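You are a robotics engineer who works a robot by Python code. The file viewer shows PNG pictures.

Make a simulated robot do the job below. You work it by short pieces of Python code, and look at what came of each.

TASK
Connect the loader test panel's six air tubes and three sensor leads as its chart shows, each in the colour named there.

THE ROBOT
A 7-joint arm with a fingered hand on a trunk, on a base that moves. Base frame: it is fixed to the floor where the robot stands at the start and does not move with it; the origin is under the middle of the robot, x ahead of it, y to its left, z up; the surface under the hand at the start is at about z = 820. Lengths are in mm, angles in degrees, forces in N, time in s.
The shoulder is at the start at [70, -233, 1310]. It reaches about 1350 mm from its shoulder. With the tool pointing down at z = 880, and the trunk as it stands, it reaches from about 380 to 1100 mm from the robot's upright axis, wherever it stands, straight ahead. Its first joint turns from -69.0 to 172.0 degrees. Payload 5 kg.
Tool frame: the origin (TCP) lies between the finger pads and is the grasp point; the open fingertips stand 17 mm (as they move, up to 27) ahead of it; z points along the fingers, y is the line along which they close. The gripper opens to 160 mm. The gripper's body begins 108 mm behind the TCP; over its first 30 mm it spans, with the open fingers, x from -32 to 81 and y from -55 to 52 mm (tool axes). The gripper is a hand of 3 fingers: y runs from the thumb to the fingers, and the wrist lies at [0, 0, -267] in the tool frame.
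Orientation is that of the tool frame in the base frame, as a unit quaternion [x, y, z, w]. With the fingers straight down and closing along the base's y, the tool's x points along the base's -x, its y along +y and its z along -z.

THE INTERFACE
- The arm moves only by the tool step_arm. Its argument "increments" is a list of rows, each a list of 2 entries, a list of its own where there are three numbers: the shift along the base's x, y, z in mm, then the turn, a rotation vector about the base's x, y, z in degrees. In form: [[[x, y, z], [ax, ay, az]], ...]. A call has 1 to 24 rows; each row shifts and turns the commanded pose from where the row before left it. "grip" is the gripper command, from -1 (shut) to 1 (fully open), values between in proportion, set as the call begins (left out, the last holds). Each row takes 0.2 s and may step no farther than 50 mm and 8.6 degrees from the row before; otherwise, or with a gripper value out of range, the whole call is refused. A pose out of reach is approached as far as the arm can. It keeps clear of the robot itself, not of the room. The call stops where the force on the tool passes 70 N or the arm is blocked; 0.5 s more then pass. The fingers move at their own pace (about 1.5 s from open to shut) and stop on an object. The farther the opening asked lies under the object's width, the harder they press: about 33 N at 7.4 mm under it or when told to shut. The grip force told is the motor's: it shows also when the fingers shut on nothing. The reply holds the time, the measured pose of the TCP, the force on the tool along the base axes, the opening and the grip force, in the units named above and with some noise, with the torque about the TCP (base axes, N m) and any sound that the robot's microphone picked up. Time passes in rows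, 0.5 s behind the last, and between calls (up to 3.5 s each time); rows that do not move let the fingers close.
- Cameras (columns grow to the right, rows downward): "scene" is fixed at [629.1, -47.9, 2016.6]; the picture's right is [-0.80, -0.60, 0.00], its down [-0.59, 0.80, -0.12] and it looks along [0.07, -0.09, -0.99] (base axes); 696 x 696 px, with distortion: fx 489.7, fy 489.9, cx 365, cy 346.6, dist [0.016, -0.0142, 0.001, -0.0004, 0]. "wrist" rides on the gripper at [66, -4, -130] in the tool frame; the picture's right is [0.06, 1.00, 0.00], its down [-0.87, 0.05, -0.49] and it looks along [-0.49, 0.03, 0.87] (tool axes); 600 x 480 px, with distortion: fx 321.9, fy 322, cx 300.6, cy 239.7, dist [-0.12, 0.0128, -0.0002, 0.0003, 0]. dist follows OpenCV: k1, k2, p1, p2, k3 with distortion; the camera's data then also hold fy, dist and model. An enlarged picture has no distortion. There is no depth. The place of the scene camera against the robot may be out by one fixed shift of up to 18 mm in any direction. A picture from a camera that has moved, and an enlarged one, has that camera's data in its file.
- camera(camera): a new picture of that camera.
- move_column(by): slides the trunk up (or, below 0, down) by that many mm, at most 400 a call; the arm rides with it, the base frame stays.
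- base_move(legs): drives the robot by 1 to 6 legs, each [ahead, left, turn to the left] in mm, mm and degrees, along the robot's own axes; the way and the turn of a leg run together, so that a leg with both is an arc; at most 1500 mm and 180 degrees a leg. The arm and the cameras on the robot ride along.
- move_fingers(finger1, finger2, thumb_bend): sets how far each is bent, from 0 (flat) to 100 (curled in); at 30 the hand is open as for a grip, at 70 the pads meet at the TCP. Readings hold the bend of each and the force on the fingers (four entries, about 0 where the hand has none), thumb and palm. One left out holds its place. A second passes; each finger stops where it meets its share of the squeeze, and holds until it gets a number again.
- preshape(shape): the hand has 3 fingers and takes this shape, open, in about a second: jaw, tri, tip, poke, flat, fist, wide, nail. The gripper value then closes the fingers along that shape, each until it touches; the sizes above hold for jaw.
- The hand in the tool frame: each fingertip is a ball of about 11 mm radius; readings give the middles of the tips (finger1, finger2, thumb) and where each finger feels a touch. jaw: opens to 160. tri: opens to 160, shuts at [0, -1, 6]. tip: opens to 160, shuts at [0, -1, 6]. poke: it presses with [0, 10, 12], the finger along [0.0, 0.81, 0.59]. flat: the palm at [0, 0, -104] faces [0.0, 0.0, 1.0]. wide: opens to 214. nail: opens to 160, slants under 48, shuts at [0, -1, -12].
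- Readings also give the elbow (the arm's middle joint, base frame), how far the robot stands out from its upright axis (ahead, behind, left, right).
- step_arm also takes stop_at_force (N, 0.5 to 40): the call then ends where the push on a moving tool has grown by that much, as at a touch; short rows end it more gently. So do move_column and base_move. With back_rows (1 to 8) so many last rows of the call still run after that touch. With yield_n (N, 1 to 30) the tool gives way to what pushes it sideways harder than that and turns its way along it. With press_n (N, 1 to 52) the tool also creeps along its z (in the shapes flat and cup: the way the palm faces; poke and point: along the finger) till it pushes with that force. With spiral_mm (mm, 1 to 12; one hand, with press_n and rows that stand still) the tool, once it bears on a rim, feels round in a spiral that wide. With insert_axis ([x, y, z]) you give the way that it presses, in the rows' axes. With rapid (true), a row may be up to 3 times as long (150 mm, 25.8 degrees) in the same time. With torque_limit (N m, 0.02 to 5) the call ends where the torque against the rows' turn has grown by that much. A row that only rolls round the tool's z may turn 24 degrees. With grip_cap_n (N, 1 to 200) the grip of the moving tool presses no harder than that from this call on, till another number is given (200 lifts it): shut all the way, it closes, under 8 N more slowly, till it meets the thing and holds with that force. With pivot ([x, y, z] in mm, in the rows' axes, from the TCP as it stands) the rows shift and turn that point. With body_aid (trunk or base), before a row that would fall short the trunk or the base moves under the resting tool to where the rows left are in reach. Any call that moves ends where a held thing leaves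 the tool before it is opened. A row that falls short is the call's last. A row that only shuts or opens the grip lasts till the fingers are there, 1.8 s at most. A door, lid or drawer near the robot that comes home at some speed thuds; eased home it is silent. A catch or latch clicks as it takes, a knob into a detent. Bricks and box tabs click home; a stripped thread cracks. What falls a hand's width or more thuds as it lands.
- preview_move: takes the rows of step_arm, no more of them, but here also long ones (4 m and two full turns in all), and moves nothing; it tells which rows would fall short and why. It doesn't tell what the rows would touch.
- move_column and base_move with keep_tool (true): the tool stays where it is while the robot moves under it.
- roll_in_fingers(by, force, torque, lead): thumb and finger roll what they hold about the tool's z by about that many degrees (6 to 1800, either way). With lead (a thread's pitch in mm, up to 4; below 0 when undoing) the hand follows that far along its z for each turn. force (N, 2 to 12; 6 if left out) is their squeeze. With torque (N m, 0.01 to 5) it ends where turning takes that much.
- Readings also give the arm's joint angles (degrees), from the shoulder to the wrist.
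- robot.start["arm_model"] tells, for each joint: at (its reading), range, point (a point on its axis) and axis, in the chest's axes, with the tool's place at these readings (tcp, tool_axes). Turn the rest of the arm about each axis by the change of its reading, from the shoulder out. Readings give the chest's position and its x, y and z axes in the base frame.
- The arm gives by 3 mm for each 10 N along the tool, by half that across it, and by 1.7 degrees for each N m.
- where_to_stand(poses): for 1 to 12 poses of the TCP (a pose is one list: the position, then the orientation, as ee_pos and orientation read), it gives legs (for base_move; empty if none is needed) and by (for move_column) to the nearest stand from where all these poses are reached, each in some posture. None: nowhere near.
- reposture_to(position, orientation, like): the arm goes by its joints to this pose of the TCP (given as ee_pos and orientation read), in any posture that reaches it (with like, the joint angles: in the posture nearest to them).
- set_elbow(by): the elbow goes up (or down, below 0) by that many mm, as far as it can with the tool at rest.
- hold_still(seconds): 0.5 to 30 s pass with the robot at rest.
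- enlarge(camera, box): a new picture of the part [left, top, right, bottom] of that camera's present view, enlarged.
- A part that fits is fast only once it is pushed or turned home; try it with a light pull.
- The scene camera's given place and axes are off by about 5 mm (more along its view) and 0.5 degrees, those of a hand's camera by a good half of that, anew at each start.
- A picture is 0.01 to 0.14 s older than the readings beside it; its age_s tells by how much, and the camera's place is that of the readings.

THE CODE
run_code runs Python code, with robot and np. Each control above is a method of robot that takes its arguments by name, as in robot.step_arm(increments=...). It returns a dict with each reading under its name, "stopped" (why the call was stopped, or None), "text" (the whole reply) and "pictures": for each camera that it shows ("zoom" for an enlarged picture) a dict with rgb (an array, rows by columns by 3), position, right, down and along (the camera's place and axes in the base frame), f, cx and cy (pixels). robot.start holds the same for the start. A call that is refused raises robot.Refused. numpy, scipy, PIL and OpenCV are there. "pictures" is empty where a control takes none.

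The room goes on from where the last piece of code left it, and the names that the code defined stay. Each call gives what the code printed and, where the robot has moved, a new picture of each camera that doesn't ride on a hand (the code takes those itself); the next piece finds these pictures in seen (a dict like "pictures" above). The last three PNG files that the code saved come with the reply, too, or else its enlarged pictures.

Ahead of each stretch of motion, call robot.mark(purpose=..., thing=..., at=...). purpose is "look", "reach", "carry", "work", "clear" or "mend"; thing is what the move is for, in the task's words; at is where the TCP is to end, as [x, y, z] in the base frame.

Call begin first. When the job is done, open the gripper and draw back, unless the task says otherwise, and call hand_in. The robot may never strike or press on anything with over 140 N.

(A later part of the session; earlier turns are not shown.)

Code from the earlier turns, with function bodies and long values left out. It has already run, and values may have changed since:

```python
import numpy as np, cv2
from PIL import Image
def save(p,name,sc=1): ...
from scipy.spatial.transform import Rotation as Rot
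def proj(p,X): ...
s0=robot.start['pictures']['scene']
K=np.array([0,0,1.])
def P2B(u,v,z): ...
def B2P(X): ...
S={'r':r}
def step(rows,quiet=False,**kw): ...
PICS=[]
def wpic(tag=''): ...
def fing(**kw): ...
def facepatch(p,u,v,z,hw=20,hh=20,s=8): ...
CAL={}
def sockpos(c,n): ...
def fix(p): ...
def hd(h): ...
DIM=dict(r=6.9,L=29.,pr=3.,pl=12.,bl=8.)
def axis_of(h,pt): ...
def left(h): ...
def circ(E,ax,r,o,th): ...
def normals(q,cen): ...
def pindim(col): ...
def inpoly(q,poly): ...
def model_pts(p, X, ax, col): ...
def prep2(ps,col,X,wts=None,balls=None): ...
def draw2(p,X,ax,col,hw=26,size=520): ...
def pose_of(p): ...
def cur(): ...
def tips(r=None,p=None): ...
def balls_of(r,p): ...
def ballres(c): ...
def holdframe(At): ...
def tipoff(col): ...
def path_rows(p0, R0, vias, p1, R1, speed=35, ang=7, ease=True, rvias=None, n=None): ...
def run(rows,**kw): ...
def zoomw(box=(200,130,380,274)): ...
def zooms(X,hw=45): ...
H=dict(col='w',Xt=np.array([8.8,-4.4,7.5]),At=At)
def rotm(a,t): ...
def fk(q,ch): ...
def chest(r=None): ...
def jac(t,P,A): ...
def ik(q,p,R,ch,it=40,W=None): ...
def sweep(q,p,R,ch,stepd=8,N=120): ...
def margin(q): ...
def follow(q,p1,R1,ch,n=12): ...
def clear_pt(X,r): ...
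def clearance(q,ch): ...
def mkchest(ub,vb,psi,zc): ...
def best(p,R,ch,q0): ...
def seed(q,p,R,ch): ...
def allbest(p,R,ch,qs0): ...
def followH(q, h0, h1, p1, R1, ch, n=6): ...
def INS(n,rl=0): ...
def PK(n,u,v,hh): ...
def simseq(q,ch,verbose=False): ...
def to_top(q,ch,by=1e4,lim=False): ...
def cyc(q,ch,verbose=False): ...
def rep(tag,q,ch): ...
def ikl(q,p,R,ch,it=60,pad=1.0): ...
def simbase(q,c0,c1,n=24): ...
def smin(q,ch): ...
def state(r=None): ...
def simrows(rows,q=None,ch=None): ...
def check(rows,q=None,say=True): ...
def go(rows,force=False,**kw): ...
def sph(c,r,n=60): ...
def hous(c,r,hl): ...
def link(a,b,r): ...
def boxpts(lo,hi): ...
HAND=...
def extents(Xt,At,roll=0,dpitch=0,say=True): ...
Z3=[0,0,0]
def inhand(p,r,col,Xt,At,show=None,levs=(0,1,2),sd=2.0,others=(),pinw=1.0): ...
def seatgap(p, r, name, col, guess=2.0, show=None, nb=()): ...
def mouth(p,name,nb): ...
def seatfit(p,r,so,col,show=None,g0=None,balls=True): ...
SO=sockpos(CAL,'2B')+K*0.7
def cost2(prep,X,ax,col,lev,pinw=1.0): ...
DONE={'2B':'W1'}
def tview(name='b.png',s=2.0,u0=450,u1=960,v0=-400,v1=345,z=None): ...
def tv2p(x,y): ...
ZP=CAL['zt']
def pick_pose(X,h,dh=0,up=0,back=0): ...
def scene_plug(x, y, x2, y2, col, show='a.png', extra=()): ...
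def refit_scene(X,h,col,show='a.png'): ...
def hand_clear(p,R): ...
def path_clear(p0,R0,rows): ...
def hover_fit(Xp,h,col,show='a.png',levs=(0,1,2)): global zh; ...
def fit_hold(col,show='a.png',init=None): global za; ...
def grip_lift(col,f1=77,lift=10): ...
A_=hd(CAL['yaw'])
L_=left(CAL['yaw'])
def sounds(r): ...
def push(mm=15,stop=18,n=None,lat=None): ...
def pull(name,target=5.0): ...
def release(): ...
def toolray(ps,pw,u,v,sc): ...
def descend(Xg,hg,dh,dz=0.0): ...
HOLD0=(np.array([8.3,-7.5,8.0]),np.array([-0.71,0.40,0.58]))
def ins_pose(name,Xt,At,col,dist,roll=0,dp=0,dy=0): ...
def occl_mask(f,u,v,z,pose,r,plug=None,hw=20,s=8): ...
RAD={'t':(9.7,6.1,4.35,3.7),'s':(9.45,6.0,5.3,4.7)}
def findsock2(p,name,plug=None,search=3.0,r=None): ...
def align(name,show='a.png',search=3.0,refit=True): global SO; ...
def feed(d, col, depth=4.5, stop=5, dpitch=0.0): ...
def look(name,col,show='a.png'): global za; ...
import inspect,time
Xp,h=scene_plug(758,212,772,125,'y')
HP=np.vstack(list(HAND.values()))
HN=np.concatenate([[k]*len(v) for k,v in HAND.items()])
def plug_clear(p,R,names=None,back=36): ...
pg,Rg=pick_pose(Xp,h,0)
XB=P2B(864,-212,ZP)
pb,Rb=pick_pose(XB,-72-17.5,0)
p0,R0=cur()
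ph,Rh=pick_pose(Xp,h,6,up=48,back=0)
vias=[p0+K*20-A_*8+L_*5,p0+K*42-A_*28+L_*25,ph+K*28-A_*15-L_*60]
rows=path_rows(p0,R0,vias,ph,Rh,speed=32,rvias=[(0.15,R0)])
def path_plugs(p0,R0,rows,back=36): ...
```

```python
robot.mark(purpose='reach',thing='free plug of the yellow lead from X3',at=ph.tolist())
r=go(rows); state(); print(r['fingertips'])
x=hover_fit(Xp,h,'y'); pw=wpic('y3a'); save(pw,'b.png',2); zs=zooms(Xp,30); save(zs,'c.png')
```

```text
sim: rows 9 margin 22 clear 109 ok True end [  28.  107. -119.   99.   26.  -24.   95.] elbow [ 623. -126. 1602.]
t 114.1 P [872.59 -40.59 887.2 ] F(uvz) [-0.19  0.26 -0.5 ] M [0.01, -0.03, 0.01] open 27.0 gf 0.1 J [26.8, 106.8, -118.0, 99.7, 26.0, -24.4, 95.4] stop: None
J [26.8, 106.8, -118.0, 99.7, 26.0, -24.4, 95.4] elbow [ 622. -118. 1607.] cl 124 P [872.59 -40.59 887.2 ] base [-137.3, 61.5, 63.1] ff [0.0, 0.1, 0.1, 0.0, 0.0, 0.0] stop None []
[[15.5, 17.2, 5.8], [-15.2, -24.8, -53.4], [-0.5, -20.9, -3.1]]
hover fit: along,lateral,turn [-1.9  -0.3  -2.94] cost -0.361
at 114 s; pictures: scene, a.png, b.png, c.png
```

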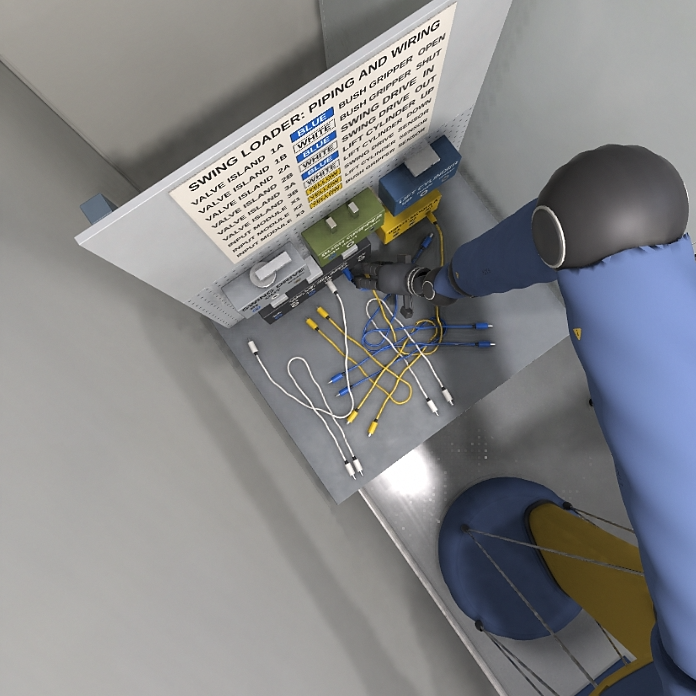

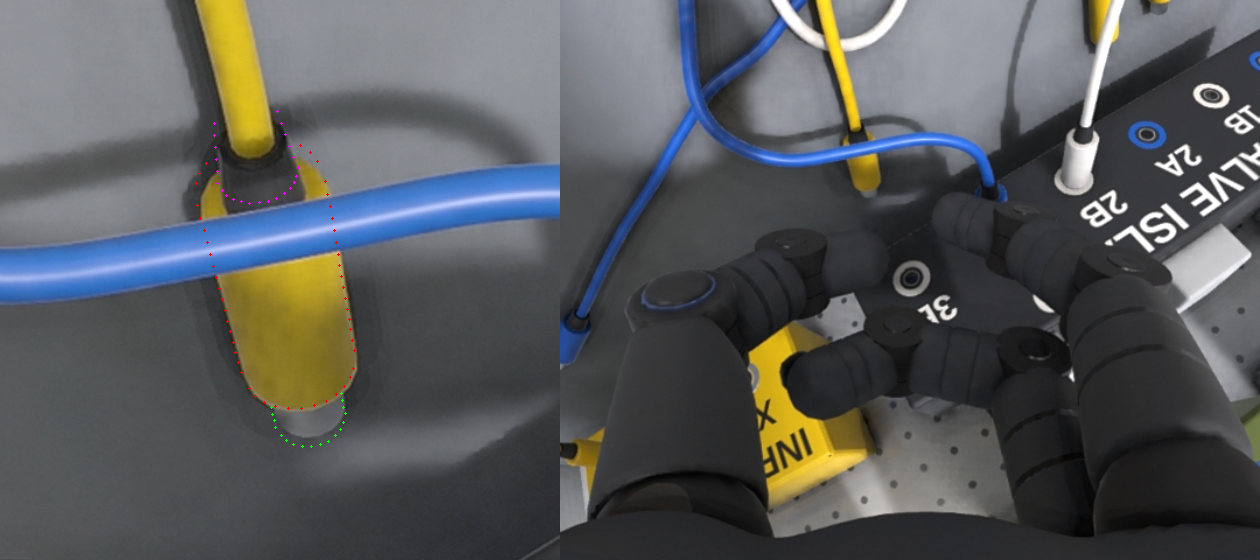

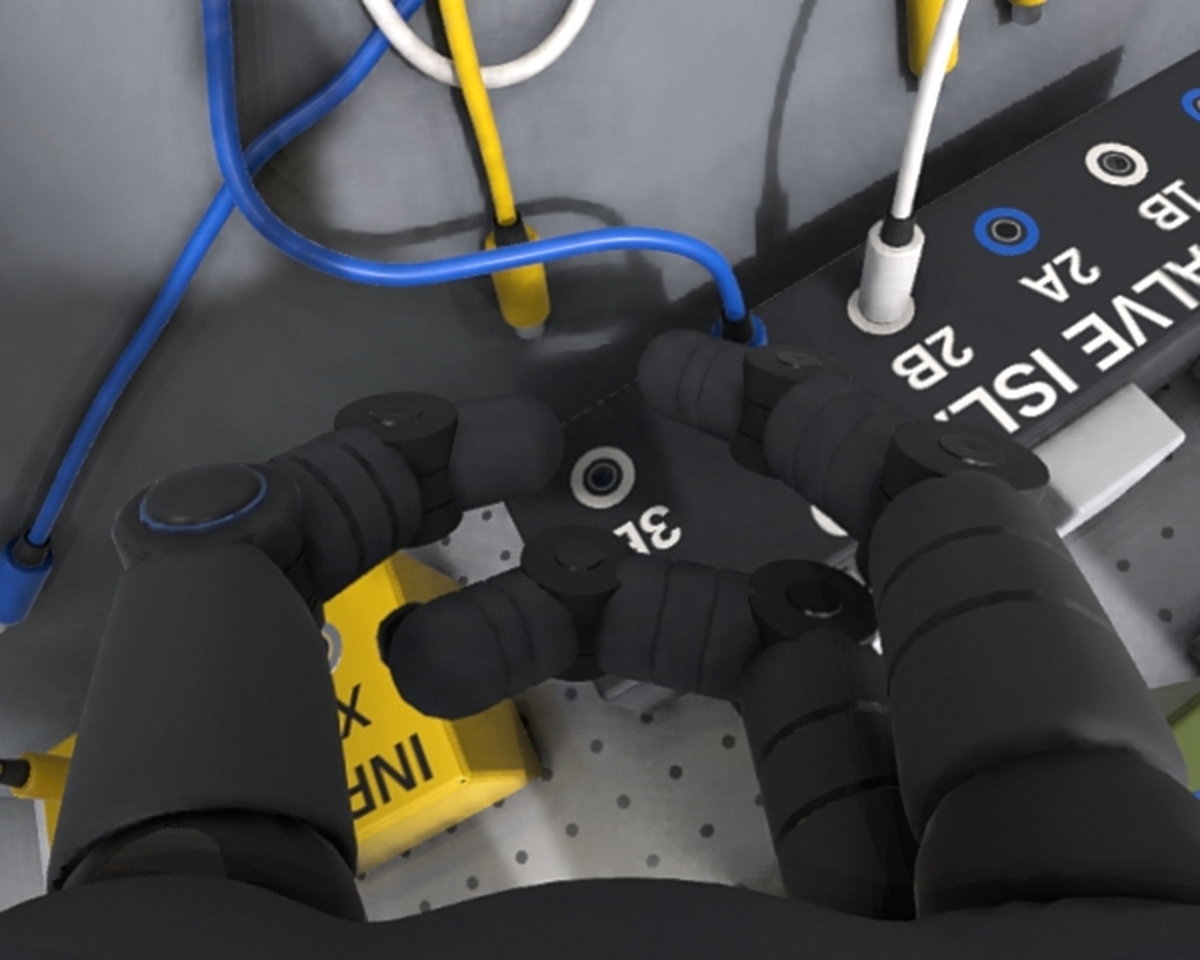

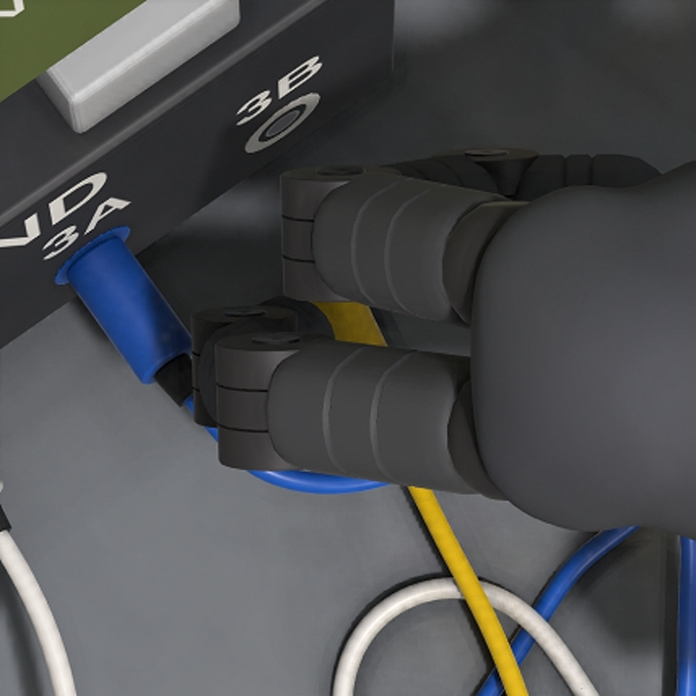

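```python
def tri_cord(tvpts,wp,poly,zr=(822,900)):
    f=fix(wp); C=fix(s0)['position']; poly=np.array(poly,float); out=[]
    dense=np.vstack([np.linspace(a,b,20) for a,b in zip(poly[:-1],poly[1:])])
    for x,y in tvpts:
        G=P2B(960-y/2,345-x/2,CAL['zt']); zz=np.arange(*zr,.5); Xs=C+(G-C)*((zz-C[2])/(G[2]-C[2]))[:,None]
        q=proj(f,Xs); d=np.linalg.norm(q[:,None]-dense[None],axis=2).min(1); i=np.argmin(d); out.append(Xs[i]); print((x,y),B2P(Xs[i]).round(),d[i].round(1))
    return np.array(out)
poly=np.array([(738,310),(728,275),(700,250),(640,237),(570,247),(500,260),(440,270),(380,274),(320,260),(270,228),(235,180),(220,110),(216,20)])/2
BC=tri_cord([(700,185),(720,213),(755,227),(800,242),(835,265),(845,292),(835,325),(815,355)],pw,poly,(830,890))
BD=np.vstack([np.linspace(a,b,10) for a,b in zip(BC[:-1],BC[1:])])
for dh in (0,6,12):
  for fw,up in ((0,0),(0,10),(0,20),(0,30),(10,20),(10,30),(15,30),(15,40)):
    pg,Rg=pick_pose(Xp,h,dh,up=up,back=-fw); Q=pg+Rg.apply(HP); D=np.linalg.norm(Q[:,None]-BD[None],axis=2); 
    print(dh,fw,up,{k:round(float(D[HN==k].min()),1) for k in HAND if D[HN==k].min()<8},plug_clear(pg,Rg),hand_clear(pg,Rg)['box'])
```

```text
(700, 185) [858.   1. 874.] 0.1
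(720, 213) [845.  -9. 868.] 0.3
(755, 227) [840. -27. 861.] 0.7
(800, 242) [834. -50. 854.] 0.2
(835, 265) [824. -69. 846.] 0.4
(845, 292) [813. -77. 830.] 0.7
(835, 325) [794. -69. 846.] 0.2
(815, 355) [780. -59. 846.] 0.2
0 0 0 {'f1d': 6.3, 'f1mid': 0.9} {'3A': (10.0, 'f1mid')} 25.9
0 0 10 {'f1tip': 6.7, 'f1d': 0.8, 'f1mid': 3.5, 'thd': 7.2} {'3A': (7.3, 'f1mid')} 25.9
0 0 20 {'f1tip': 7.4, 'f1d': 3.4, 'f1mid': 6.1} {'3A': (7.3, 'f1d')} 25.9
0 0 30 {'f1d': 7.2} {'3A': (10.3, 'f1d')} 25.9
0 10 20 {} {'3A': (1.8, 'f1d')} 16.0
0 10 30 {} {'3A': (4.4, 'f1d')} 16.0
0 15 30 {} {'3A': (4.7, 'f1d')} 11.1
0 15 40 {} {'3A': (11.4, 'f1d')} 11.1
6 0 0 {'f1d': 4.6, 'f1mid': 0.7} {'3A': (12.8, 'f1mid')} 26.3
6 0 10 {'f1tip': 6.7, 'f1d': 1.1, 'f1mid': 3.4} {'3A': (9.7, 'f1d')} 26.3
6 0 20 {'f1tip': 7.7, 'f1d': 2.4, 'f1mid': 6.5} {'3A': (9.0, 'f1mid')} 26.3
6 0 30 {'f1d': 6.6} {'3A': (13.0, 'f1d')} 26.3
6 10 20 {} {'3A': (5.3, 'f1d')} 16.4
6 10 30 {} {'3A': (7.0, 'f1d')} 16.4
6 15 30 {} {'3A': (5.9, 'f1d')} 11.5
6 15 40 {} {'3A': (12.3, 'f1d')} 11.5
12 0 0 {'f1d': 3.3, 'f1mid': 1.9} {'3A': (13.8, 'f1d')} 26.6
12 0 10 {'f1tip': 5.9, 'f1d': 0.9, 'f1mid': 3.1} {'3A': (12.0, 'f1d')} 26.6
12 0 20 {'f1d': 1.6, 'f1mid': 6.9} {'3A': (11.0, 'f1mid')} 26.6
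12 0 30 {'f1d': 6.6} {'3A': (14.8, 'f1d')} 26.6
12 10 20 {} {'3A': (9.2, 'f1d')} 16.8
12 10 30 {} {'3A': (10.3, 'f1d')} 16.8
12 15 30 {} {'3A': (8.2, 'f1d')} 11.8
12 15 40 {} {'3A': (14.0, 'f1d')} 11.8
at 114 s; pictures: none, as the robot has not moved
```

```python
def descend2(Xg,hg,dh,dz=0.0,fw=0.0,side=0.0):
    pg,Rg=pick_pose(Xg,hg,dh,up=dz); p0,R0=cur(); up0=p0[2]-pg[2]; rows=[]
    pts=[]
    if up0>36: pts.append(pg+K*(up0+12)/2+hd(hg)*fw+left(hg)*side)
    pts+=[pg+K*13+hd(hg)*fw*.6+left(hg)*side*.5,pg+K*4+hd(hg)*fw*.1,pg]
    rv=np.degrees((Rg*R0.inv()).as_rotvec()); n=len(pts)-2; a=p0
    for i,b in enumerate(pts): rows.append([(b-a).tolist(),(rv/n).tolist() if i<n else Z3]); a=b
    r=go(rows); t,R=cur(); e=t-pg
    print('vs plan along,left,z',np.round([e@hd(hg),e@left(hg),e[2]],1),'ff',r['finger forces'],r.get('touch'))
    return r
Xg=Xp+(x[1]+2.2)*left(h)+0.5*x[0]*hd(h)*0
robot.mark(purpose='reach',thing='free plug of the yellow lead from X3',at=pick_pose(Xg,h,3)[0].tolist())
r=descend2(Xg,h-1,4,fw=6)
z=zoomw((200,150,400,310)); Image.fromarray(draw2(fix(z),Xp,axis_of(h,0),'y',hw=30,size=640)).save('a.png')
t,R=cur(); print(R.inv().apply(Xp-t))
```

```text
sim: rows 4 margin 27 clear 118 ok True end [  27.  101. -120.   96.   26.  -27.  100.] elbow [ 636. -103. 1557.]
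t 115.3 P [875.72 -44.53 838.9 ] F(uvz) [-1.15 -4.66  4.5 ] M [0.15, -0.05, 0.11] open 27.1 gf 2.6 J [26.9, 101.4, -120.3, 95.3, 26.5, -26.5, 100.5] stop: None
vs plan along,left,z [ 1.3 -2.5  1. ] ff [2.4, 0.1, 0.0, 0.1, 2.1, 0.1] [[14.3, 52.4, -15.7], None, [5.9, -46.2, -7.0]]
[ 9.17 -0.39  9.65]
at 115 s; pictures: scene, a.png
```

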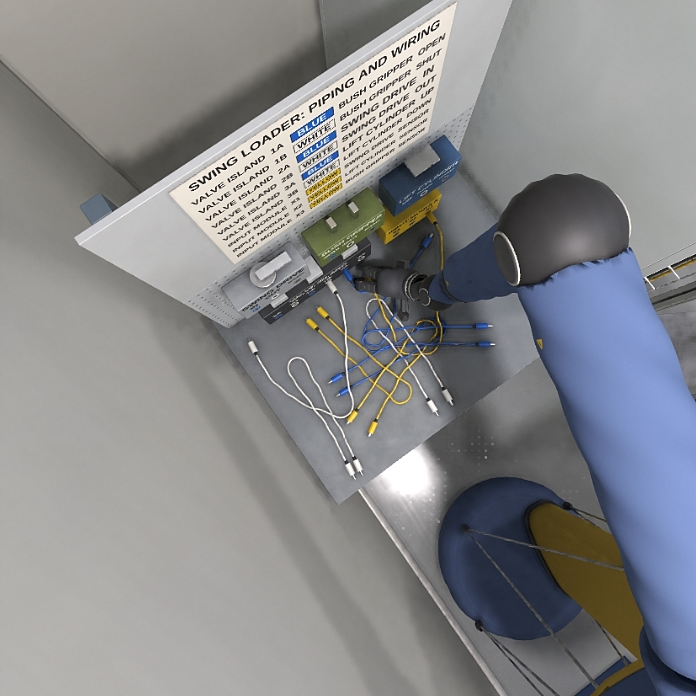

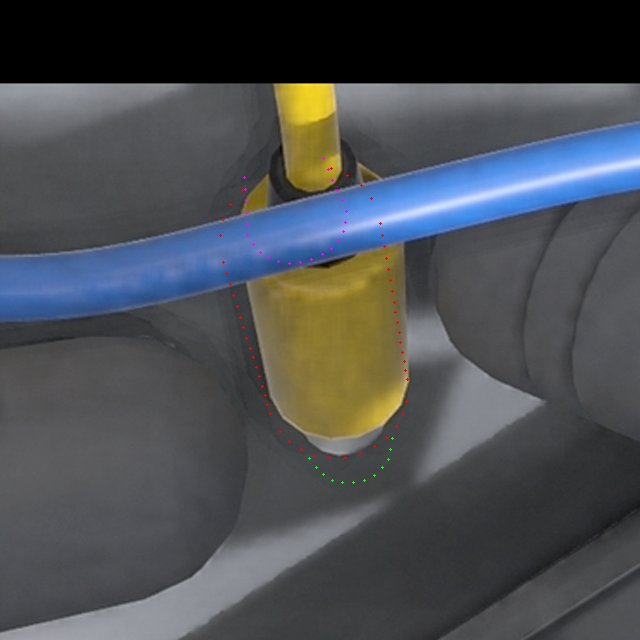

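```python
t,R=cur(); print('touch at',B2P(t+R.apply(S['r']['touch'][0])))
r=fing(finger1=77); print(r['touch'])
robot.mark(purpose='carry',thing='yellow lead to GRIPPER SENSOR',at=ins_pose('GS',*HOLD0,'y',8)[0].tolist())
if r['finger forces'][0]>5 and r['finger forces'][4]>5:
    r=step([[[0,0,3],Z3],[(K*7-L_*2).tolist(),Z3]]); print('ff',r['finger forces'],r['fingertips'],r['touch'])
    X,ax=fit_hold('y')
```

```text
touch at [873.22   3.01 869.73]
t 116.4 bend [73.0, 100.0, 63.0] tips [[15.2, 4.6, -0.1], [-15.2, -24.8, -53.4], [1.0, -19.0, -1.7]] ff [15.0, 0.1, 0.0, 0.1, 23.0, 0.0] gf 18.8 F(uvz) [-1.76 -1.39  9.4 ] stop None
[[11.7, -1.0, 7.9], None, [7.1, -14.9, 6.9]]
t 117.2 P [874.26 -44.57 847.3 ] F(uvz) [ 0.11  0.66 -0.6 ] M [0.0, 0.0, -0.04] open 12.6 gf 13.0 J [26.8, 102.5, -119.6, 96.4, 25.9, -26.5, 100.1] stop: None
ff [12.5, 0.0, 0.1, 0.0, 14.0, 0.0] [[15.2, 4.6, -0.1], [-15.2, -24.8, -53.4], [1.0, -19.0, -1.7]] [[11.6, -2.2, 6.4], None, [6.6, -13.1, 4.8]]
hold [ 8.82 -7.82  8.02] [-0.72  0.41  0.56] cost -0.317 tip [894.4  -44.05 834.45] ax [1.   0.05 0.04]
at 117 s; pictures: scene, a.png
```

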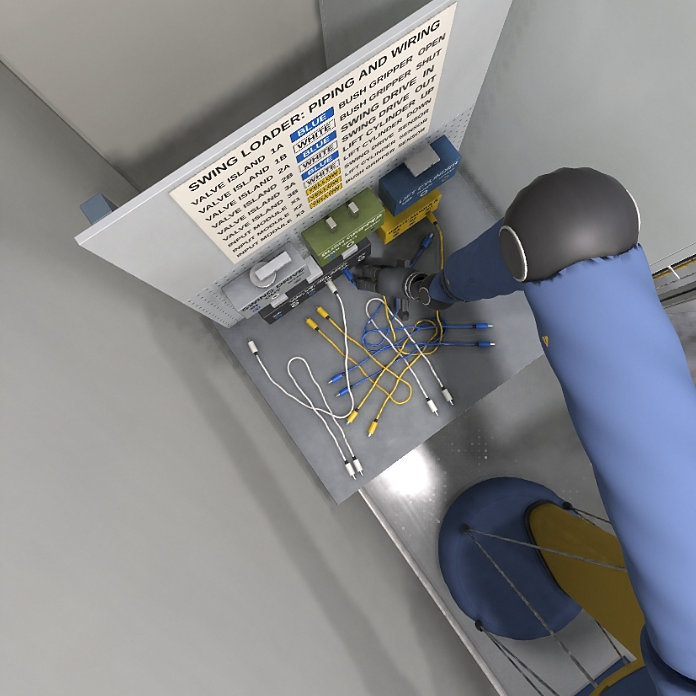

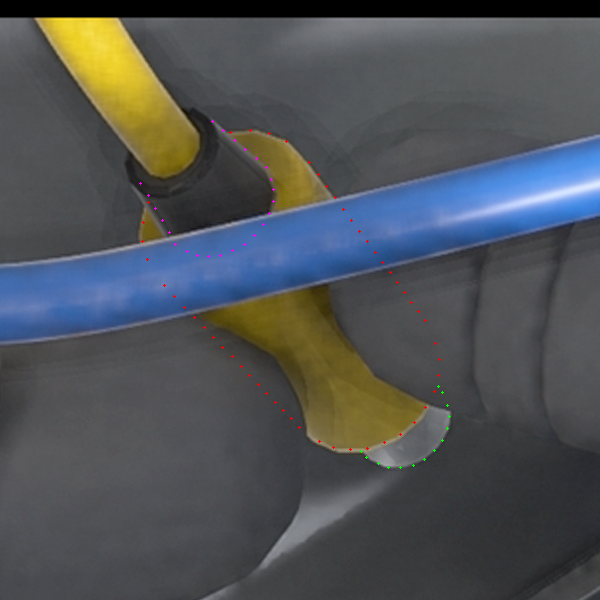

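```python
r=fing(thumb_bend=66); print(r['touch'])
X,ax=fit_hold('y',init=(H['Xt']+np.array([0,3,0]),H['At']))
extents(H['Xt'],H['At'])
p0,R0=cur(); p1,R1=ins_pose('GS',H['Xt'],H['At'],'y',9)
rows=path_rows(p0,R0,[p0+K*45-L_*14,p1-K*50-A_*7],p1,R1,speed=32); check(rows); print(path_clear(p0,R0,rows)); print(path_plugs(p0,R0,rows))
```

```text
t 118.1 bend [71.0, 100.0, 69.0] tips [[14.4, 11.8, 2.1], [-15.2, -24.8, -53.4], [-0.5, -10.7, -0.5]] ff [19.7, 0.0, 0.0, 0.0, 21.0, 0.0] gf 20.8 F(uvz) [ 0.06 -0.19  0.  ] stop None
[[12.1, 4.7, 8.5], None, [6.9, -6.0, 10.2]]
hold [8.75 0.64 7.86] [-0.65  0.3   0.69] cost -0.217 tip [897.28 -38.35 833.82] ax [ 0.99  0.03 -0.14]
{'f1tip': (3.1, 0.0, 3.1, -7.1), 'f1d': (3.0, 27.0, 3.0, 11.1), 'f2m': (3.1, 73.0, -15.3, 54.1), 'thtip': (4.5, -2.0, 4.5, -9.3), 'thd': (-9.6, 4.0, -9.6, -12.9), 'thmid': (-14.8, 0.0, -14.8, -8.9)}
sim: rows 8 margin 27 clear 124 ok True end [  24.  120. -114.  110.   26.  -29.   92.] elbow [ 571. -159. 1722.]
{'box': [25.0, 26.0, 28.0, 31.0, 33.0, 34.0, 30.0, 28.0], 'wall': [244.0, 237.0, 230.0, 223.0, 218.0, 216.0, 217.0, 218.0], 'tab': [22.0, 48.0, 74.0, 100.0, 126.0, 154.0, 180.0, 191.0]}
[{'3A': (13.4, 'f1d')}, {}, {}, {}, {}, {}, {}, {}]
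at 118 s; pictures: scene, a.png
```

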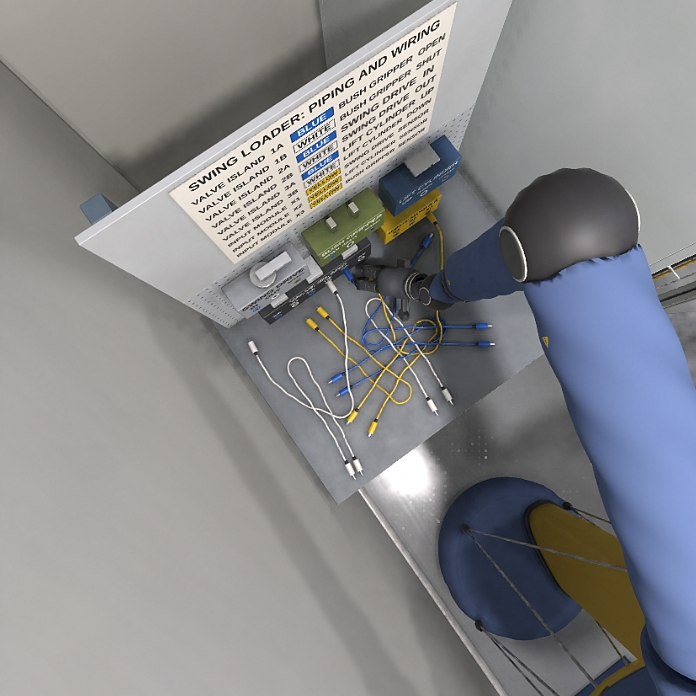

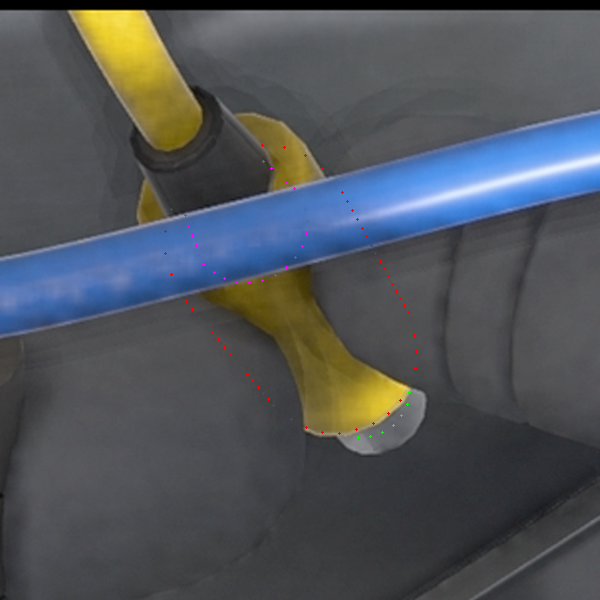

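```python
X,ax=fit_hold('y',init=(np.array([9.5,-.5,8.5]),np.array([-.72,.41,.56])))
extents(H['Xt'],H['At'])
```

```text
hold [ 9.78 -0.35  8.47] [-0.73  0.4   0.56] cost -0.321 tip [896.74 -38.13 836.79] ax [1.   0.04 0.04]
{'f1tip': (4.8, 8.0, 4.8, -4.2), 'f1d': (9.4, 30.0, 9.4, 15.2), 'f1mid': (4.0, 33.0, 4.0, 18.9), 'f2d': (4.8, 48.0, 4.8, 32.4), 'f2mid': (7.8, 78.0, 2.9, 36.1), 'f2m': (17.4, 76.0, -4.6, 58.1), 'f2p': (8.7, 78.0, None, 62.5), 'thtip': (5.4, 7.0, 5.4, -6.4), 'thd': (-8.4, 10.0, -8.4, -5.9), 'thmid': (-13.6, 13.0, -13.6, -2.4)}
at 118 s; pictures: a.png
```

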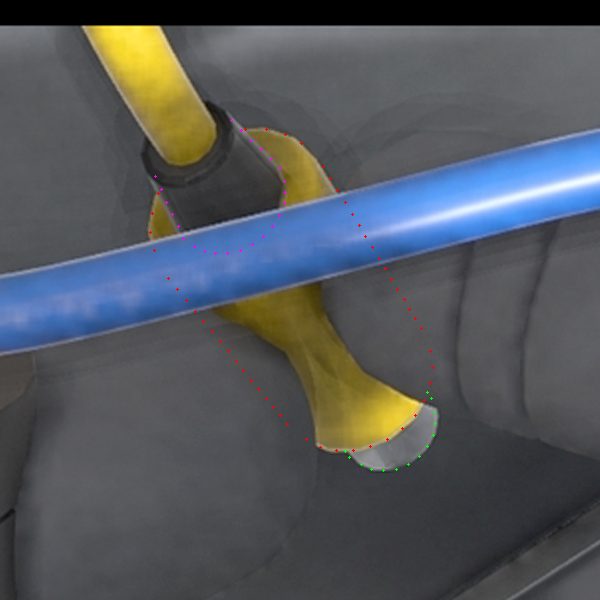

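```python
z=robot.enlarge(camera='scene',box=[215,125,475,335])['pictures']['zoom']; f=fix(z); im=np.asarray(z['rgb']).copy()
for zt,c in ((1081,(255,0,0)),):
    for u in (911,921,931):
        q=proj(f,np.array([P2B(u,v,zt) for v in range(-300,250,5)]))
        for a in q: cv2.circle(im,(int(a[0]),int(a[1])),1,c,-1)
Image.fromarray(im).resize((im.shape[1]*2,im.shape[0]*2),Image.LANCZOS).save('a.png')
```

```text
at 118 s; pictures: a.png
```

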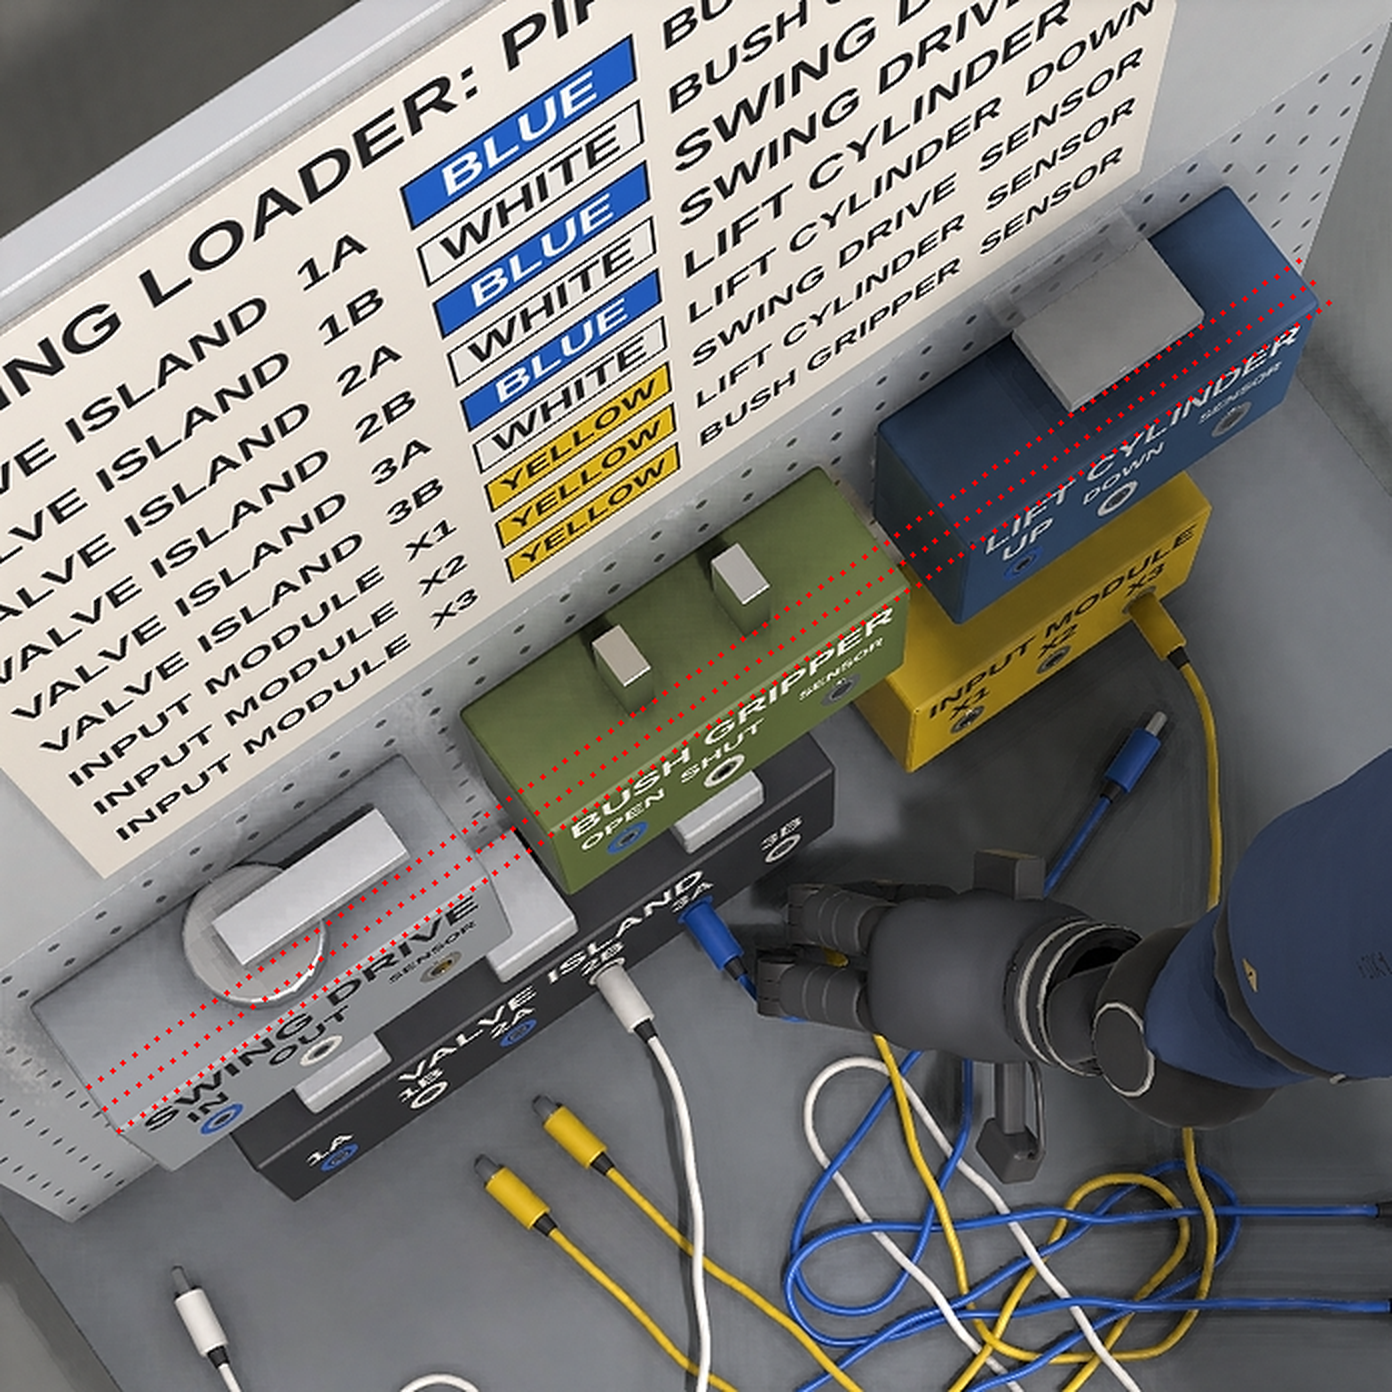

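```python
p0,R0=cur(); p1,R1=ins_pose('GS',H['Xt'],H['At'],'y',9,dp=2)
rows=path_rows(p0,R0,[p0+K*45-L_*14,p1-K*50-A_*7],p1,R1,speed=28); print(path_clear(p0,R0,rows))
r=go(rows); state(); print(r['touch'])
X,ax,d=align('GS')
```

```text
{'box': [24.0, 24.0, 24.0, 25.0, 25.0, 24.0, 20.0, 18.0], 'wall': [245.0, 238.0, 231.0, 224.0, 219.0, 218.0, 219.0, 220.0], 'tab': [23.0, 50.0, 76.0, 103.0, 130.0, 158.0, 185.0, 196.0]}
sim: rows 8 margin 24 clear 123 ok True end [  23.  123. -110.  108.   17.  -19.   99.] elbow [ 562. -158. 1741.]
t 120.3 P [ 880.94  -83.35 1036.1 ] F(uvz) [-0.4  -1.07 -0.1 ] M [-0.04, 0.02, 0.03] open 11.4 gf 19.6 J [24.3, 122.7, -110.4, 108.2, 16.4, -19.0, 97.9] stop: None
J [24.3, 122.7, -110.4, 108.2, 16.4, -19.0, 97.9] elbow [ 553. -155. 1743.] cl 142 P [ 880.94  -83.35 1036.1 ] base [-137.3, 61.5, 63.1] ff [18.5, 0.0, 0.0, 0.0, 21.0, 0.0] stop None []
[[11.3, 5.1, 7.9], None, [6.5, -6.3, 11.1]]
hold [ 9.56 -0.25  9.77] [-0.79  0.43  0.44] cost -0.468 tip [ 903.8   -76.25 1026.52] ax [ 0.98 -0.02  0.18]
socket off [ 0.    0.64 -1.31] q 1.14  socket-tip (along,left,up) [ 7.77  0.83 -4.02] yaw,pitch [-1.4 10.2]
knuckles ahead of plug centre: below box top 7.1 below 78 13.4
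at 120 s; pictures: scene, a.png
```

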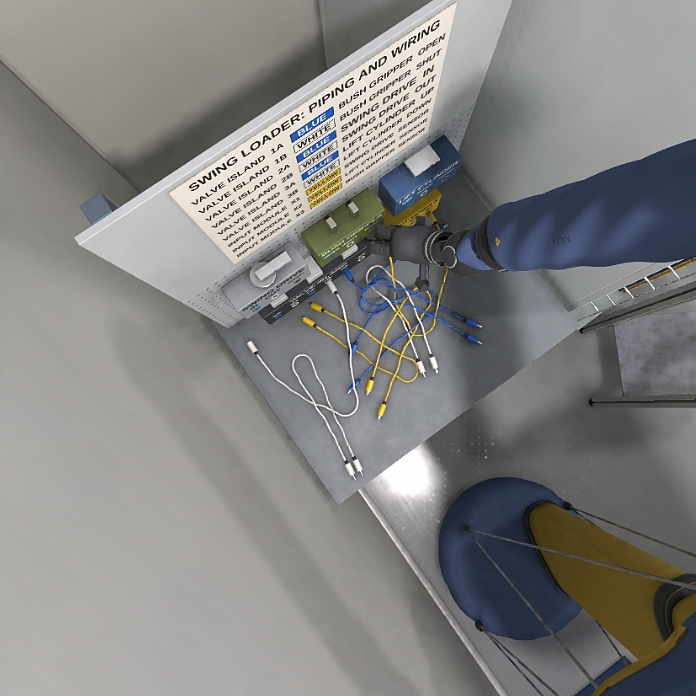

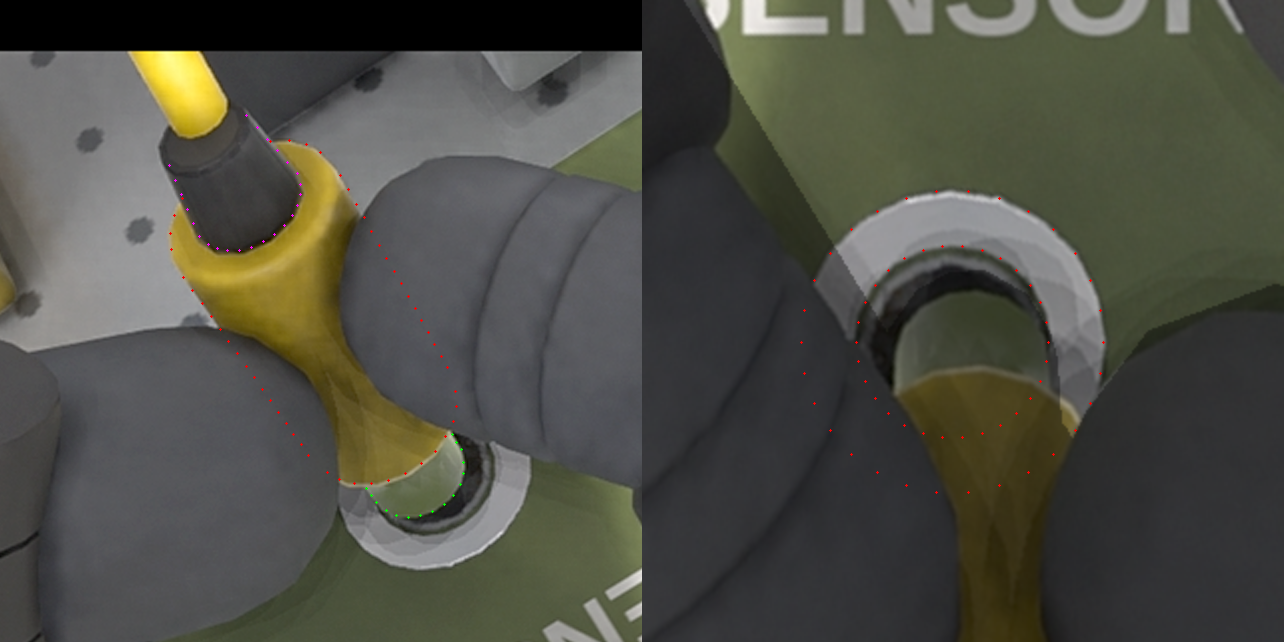

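```python
robot.mark(purpose='work',thing='yellow plug into GRIPPER SENSOR',at=(cur()[0]+d+A_*10).tolist())
dep=feed(d,'y',depth=4.5,stop=6,dpitch=0.5)
H['At']=cur()[1].inv().apply(axis_of(CAL['yaw'],3))
x,X,ax=look('GS','y'); tview('b.png');
```

```text
t 125.9 P [ 889.96  -80.72 1032.1 ] F(uvz) [-1.23 -0.07 -1.7 ] M [-0.01, -0.02, 0.0] open 11.3 gf 19.8 J [24.2, 122.1, -110.4, 106.4, 16.5, -16.8, 97.5] stop: stopped in row 7: the force on the tool changed by as much as was asked; the commanded pose now lies on the row's line, as far along as the tool got
moved [ 8.7  0.7 -3.7] depth 0.9 [] ff [18.8, 0.1, 0.0, 0.1, 20.8, 0.1]
  socket off [-0.   -0.12 -0.51] gap,yaw,pitch [ 6.63 -2.94 20.47] inhand [ 8.23 -0.11 13.99] [-0.85  0.46  0.25]
at 131 s; pictures: scene, a.png, b.png
```

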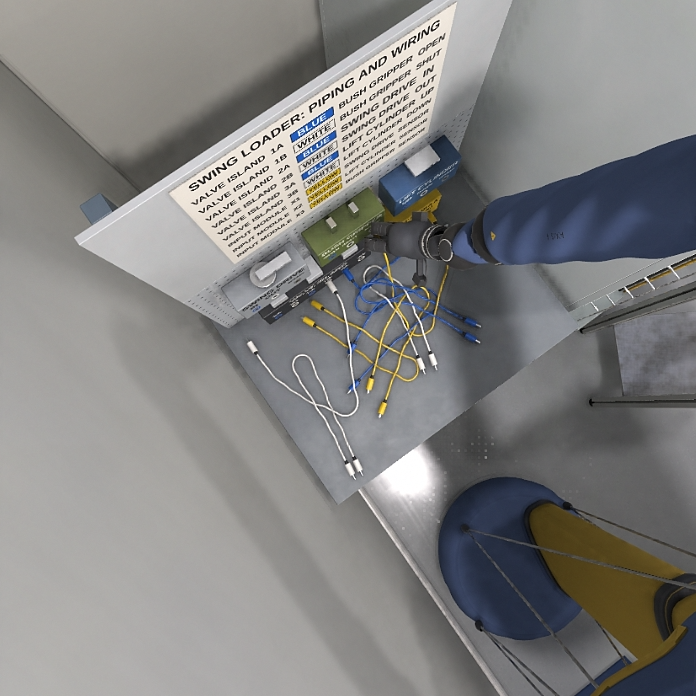

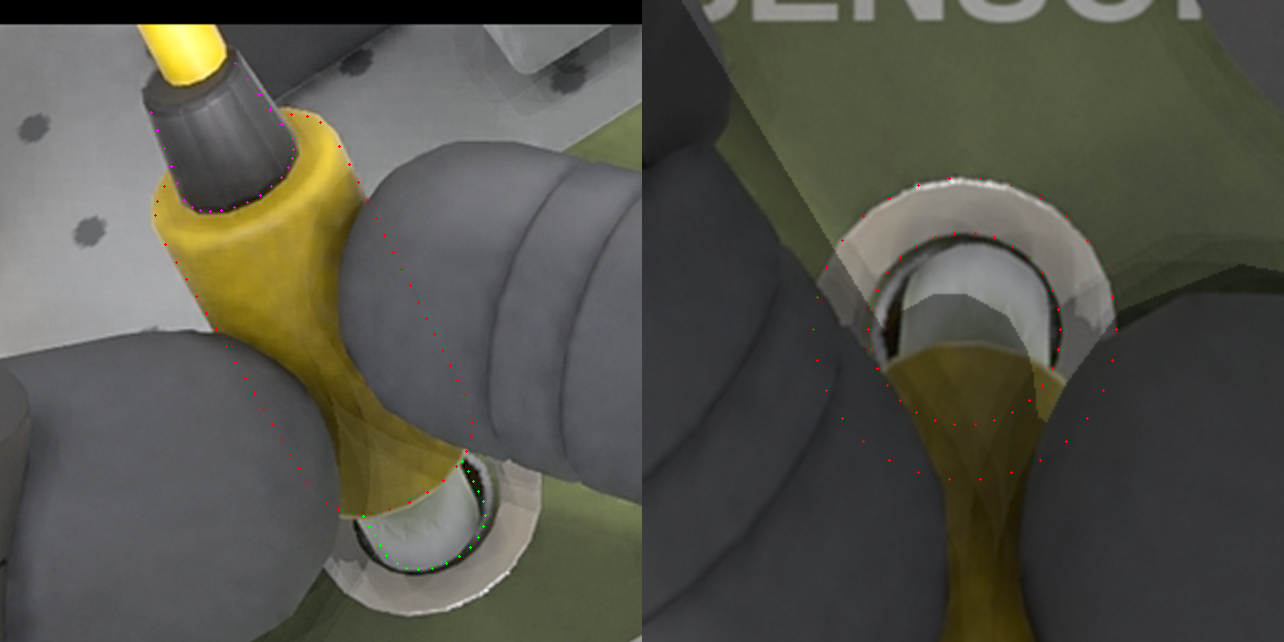

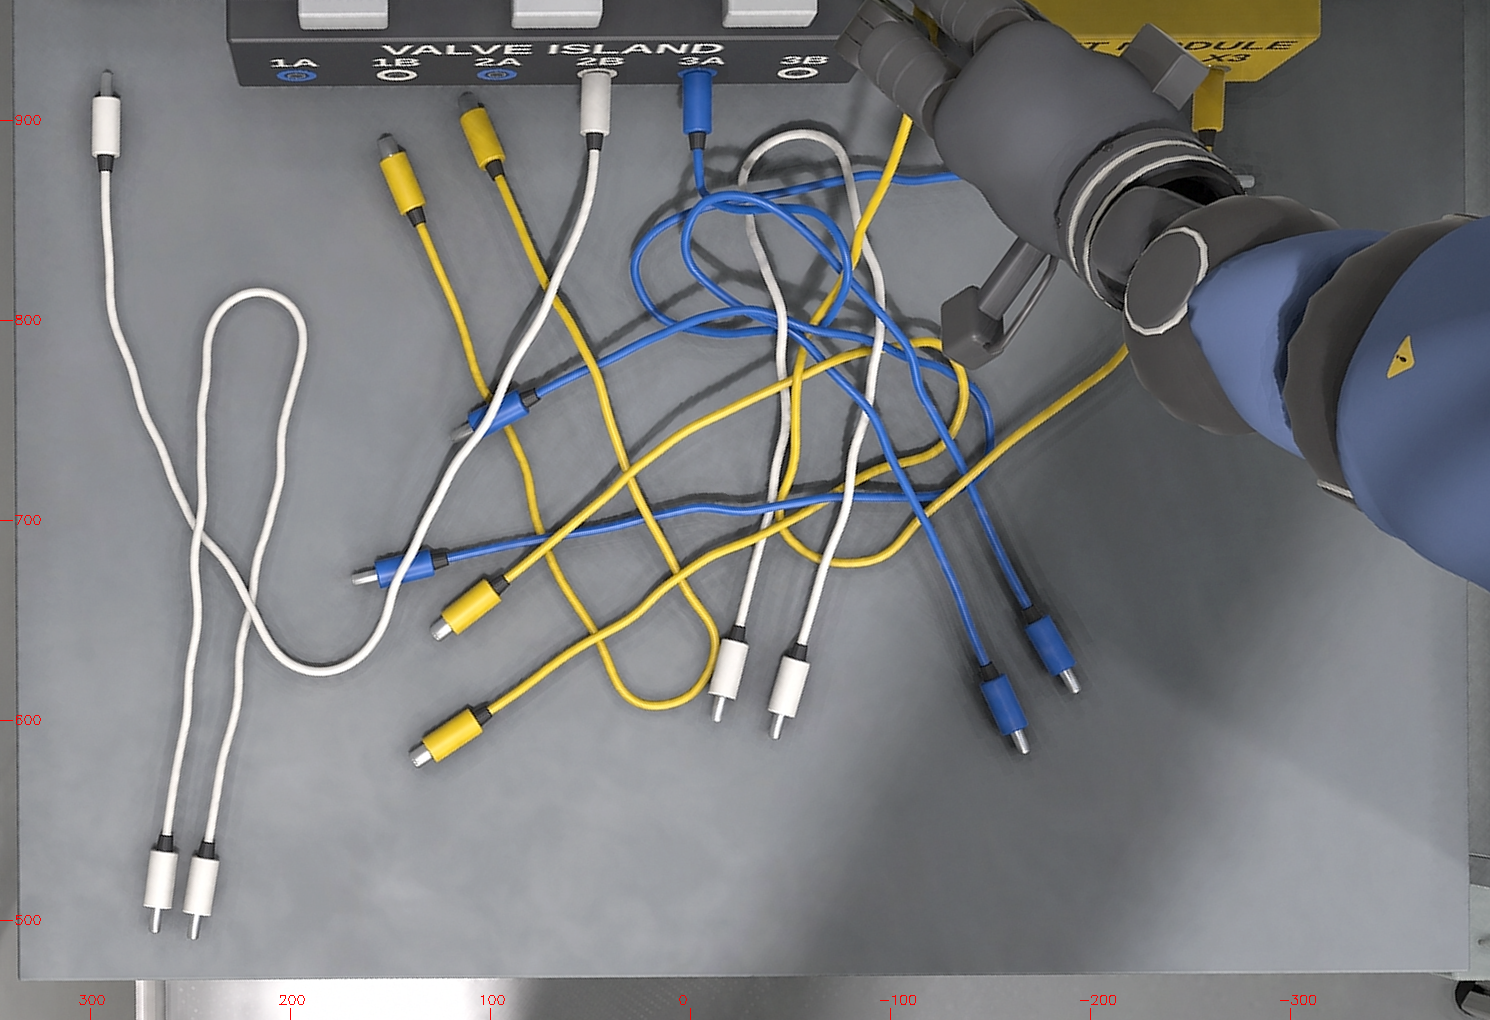

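```python
print(RAD,DIM,pindim('y'))
za=zoomw((200,150,400,310)); t,R=pose_of(za)
t1=time.time(); X,ax=fit_hold('y',show=None,init=(np.array([9.5,-.25,10.]),np.array([-.85,.46,.25]))); print('fit s',time.time()-t1)
tip=X+ax*tipoff('y'); d=SO-tip; print('socket-tip',np.round([d@A_,d@L_,d[2]],2),'yaw,pitch',np.round(np.degrees([np.arcsin(ax@L_),np.arcsin(ax[2])]),1))
Image.fromarray(np.hstack([draw2(fix(za),X,ax,'y',hw=26,size=642),cv2.resize((255*(facepatch(fix(za),*B2P(SO),hw=14,hh=14,s=16)/255.)**.7).astype(np.uint8),(642,642))])).save('a.png')
print(B2P(fix(za)['position']-SO))
```

```text
{'t': (9.7, 6.1, 4.35, 3.7), 's': (9.45, 6.0, 5.3, 4.7)} {'r': 7.0, 'L': 28.0, 'pr': 3.0, 'pl': 12.0, 'bl': 8.0, 'br0': 4.4, 'br1': 3.2, 'ypr': 4.5, 'ypl': 10.0} (4.5, 10.0)
hold [ 9.4  -0.01 11.11] [-0.89  0.45  0.07] cost -0.46 tip [ 910.17  -77.78 1030.3 ] ax [ 0.86 -0.1   0.51]
fit s 9.526547193527222
socket-tip [ 1.41  2.39 -7.8 ] yaw,pitch [-6.3 30.4]
[-146.66    1.71   83.72]
at 135 s; pictures: a.png
```

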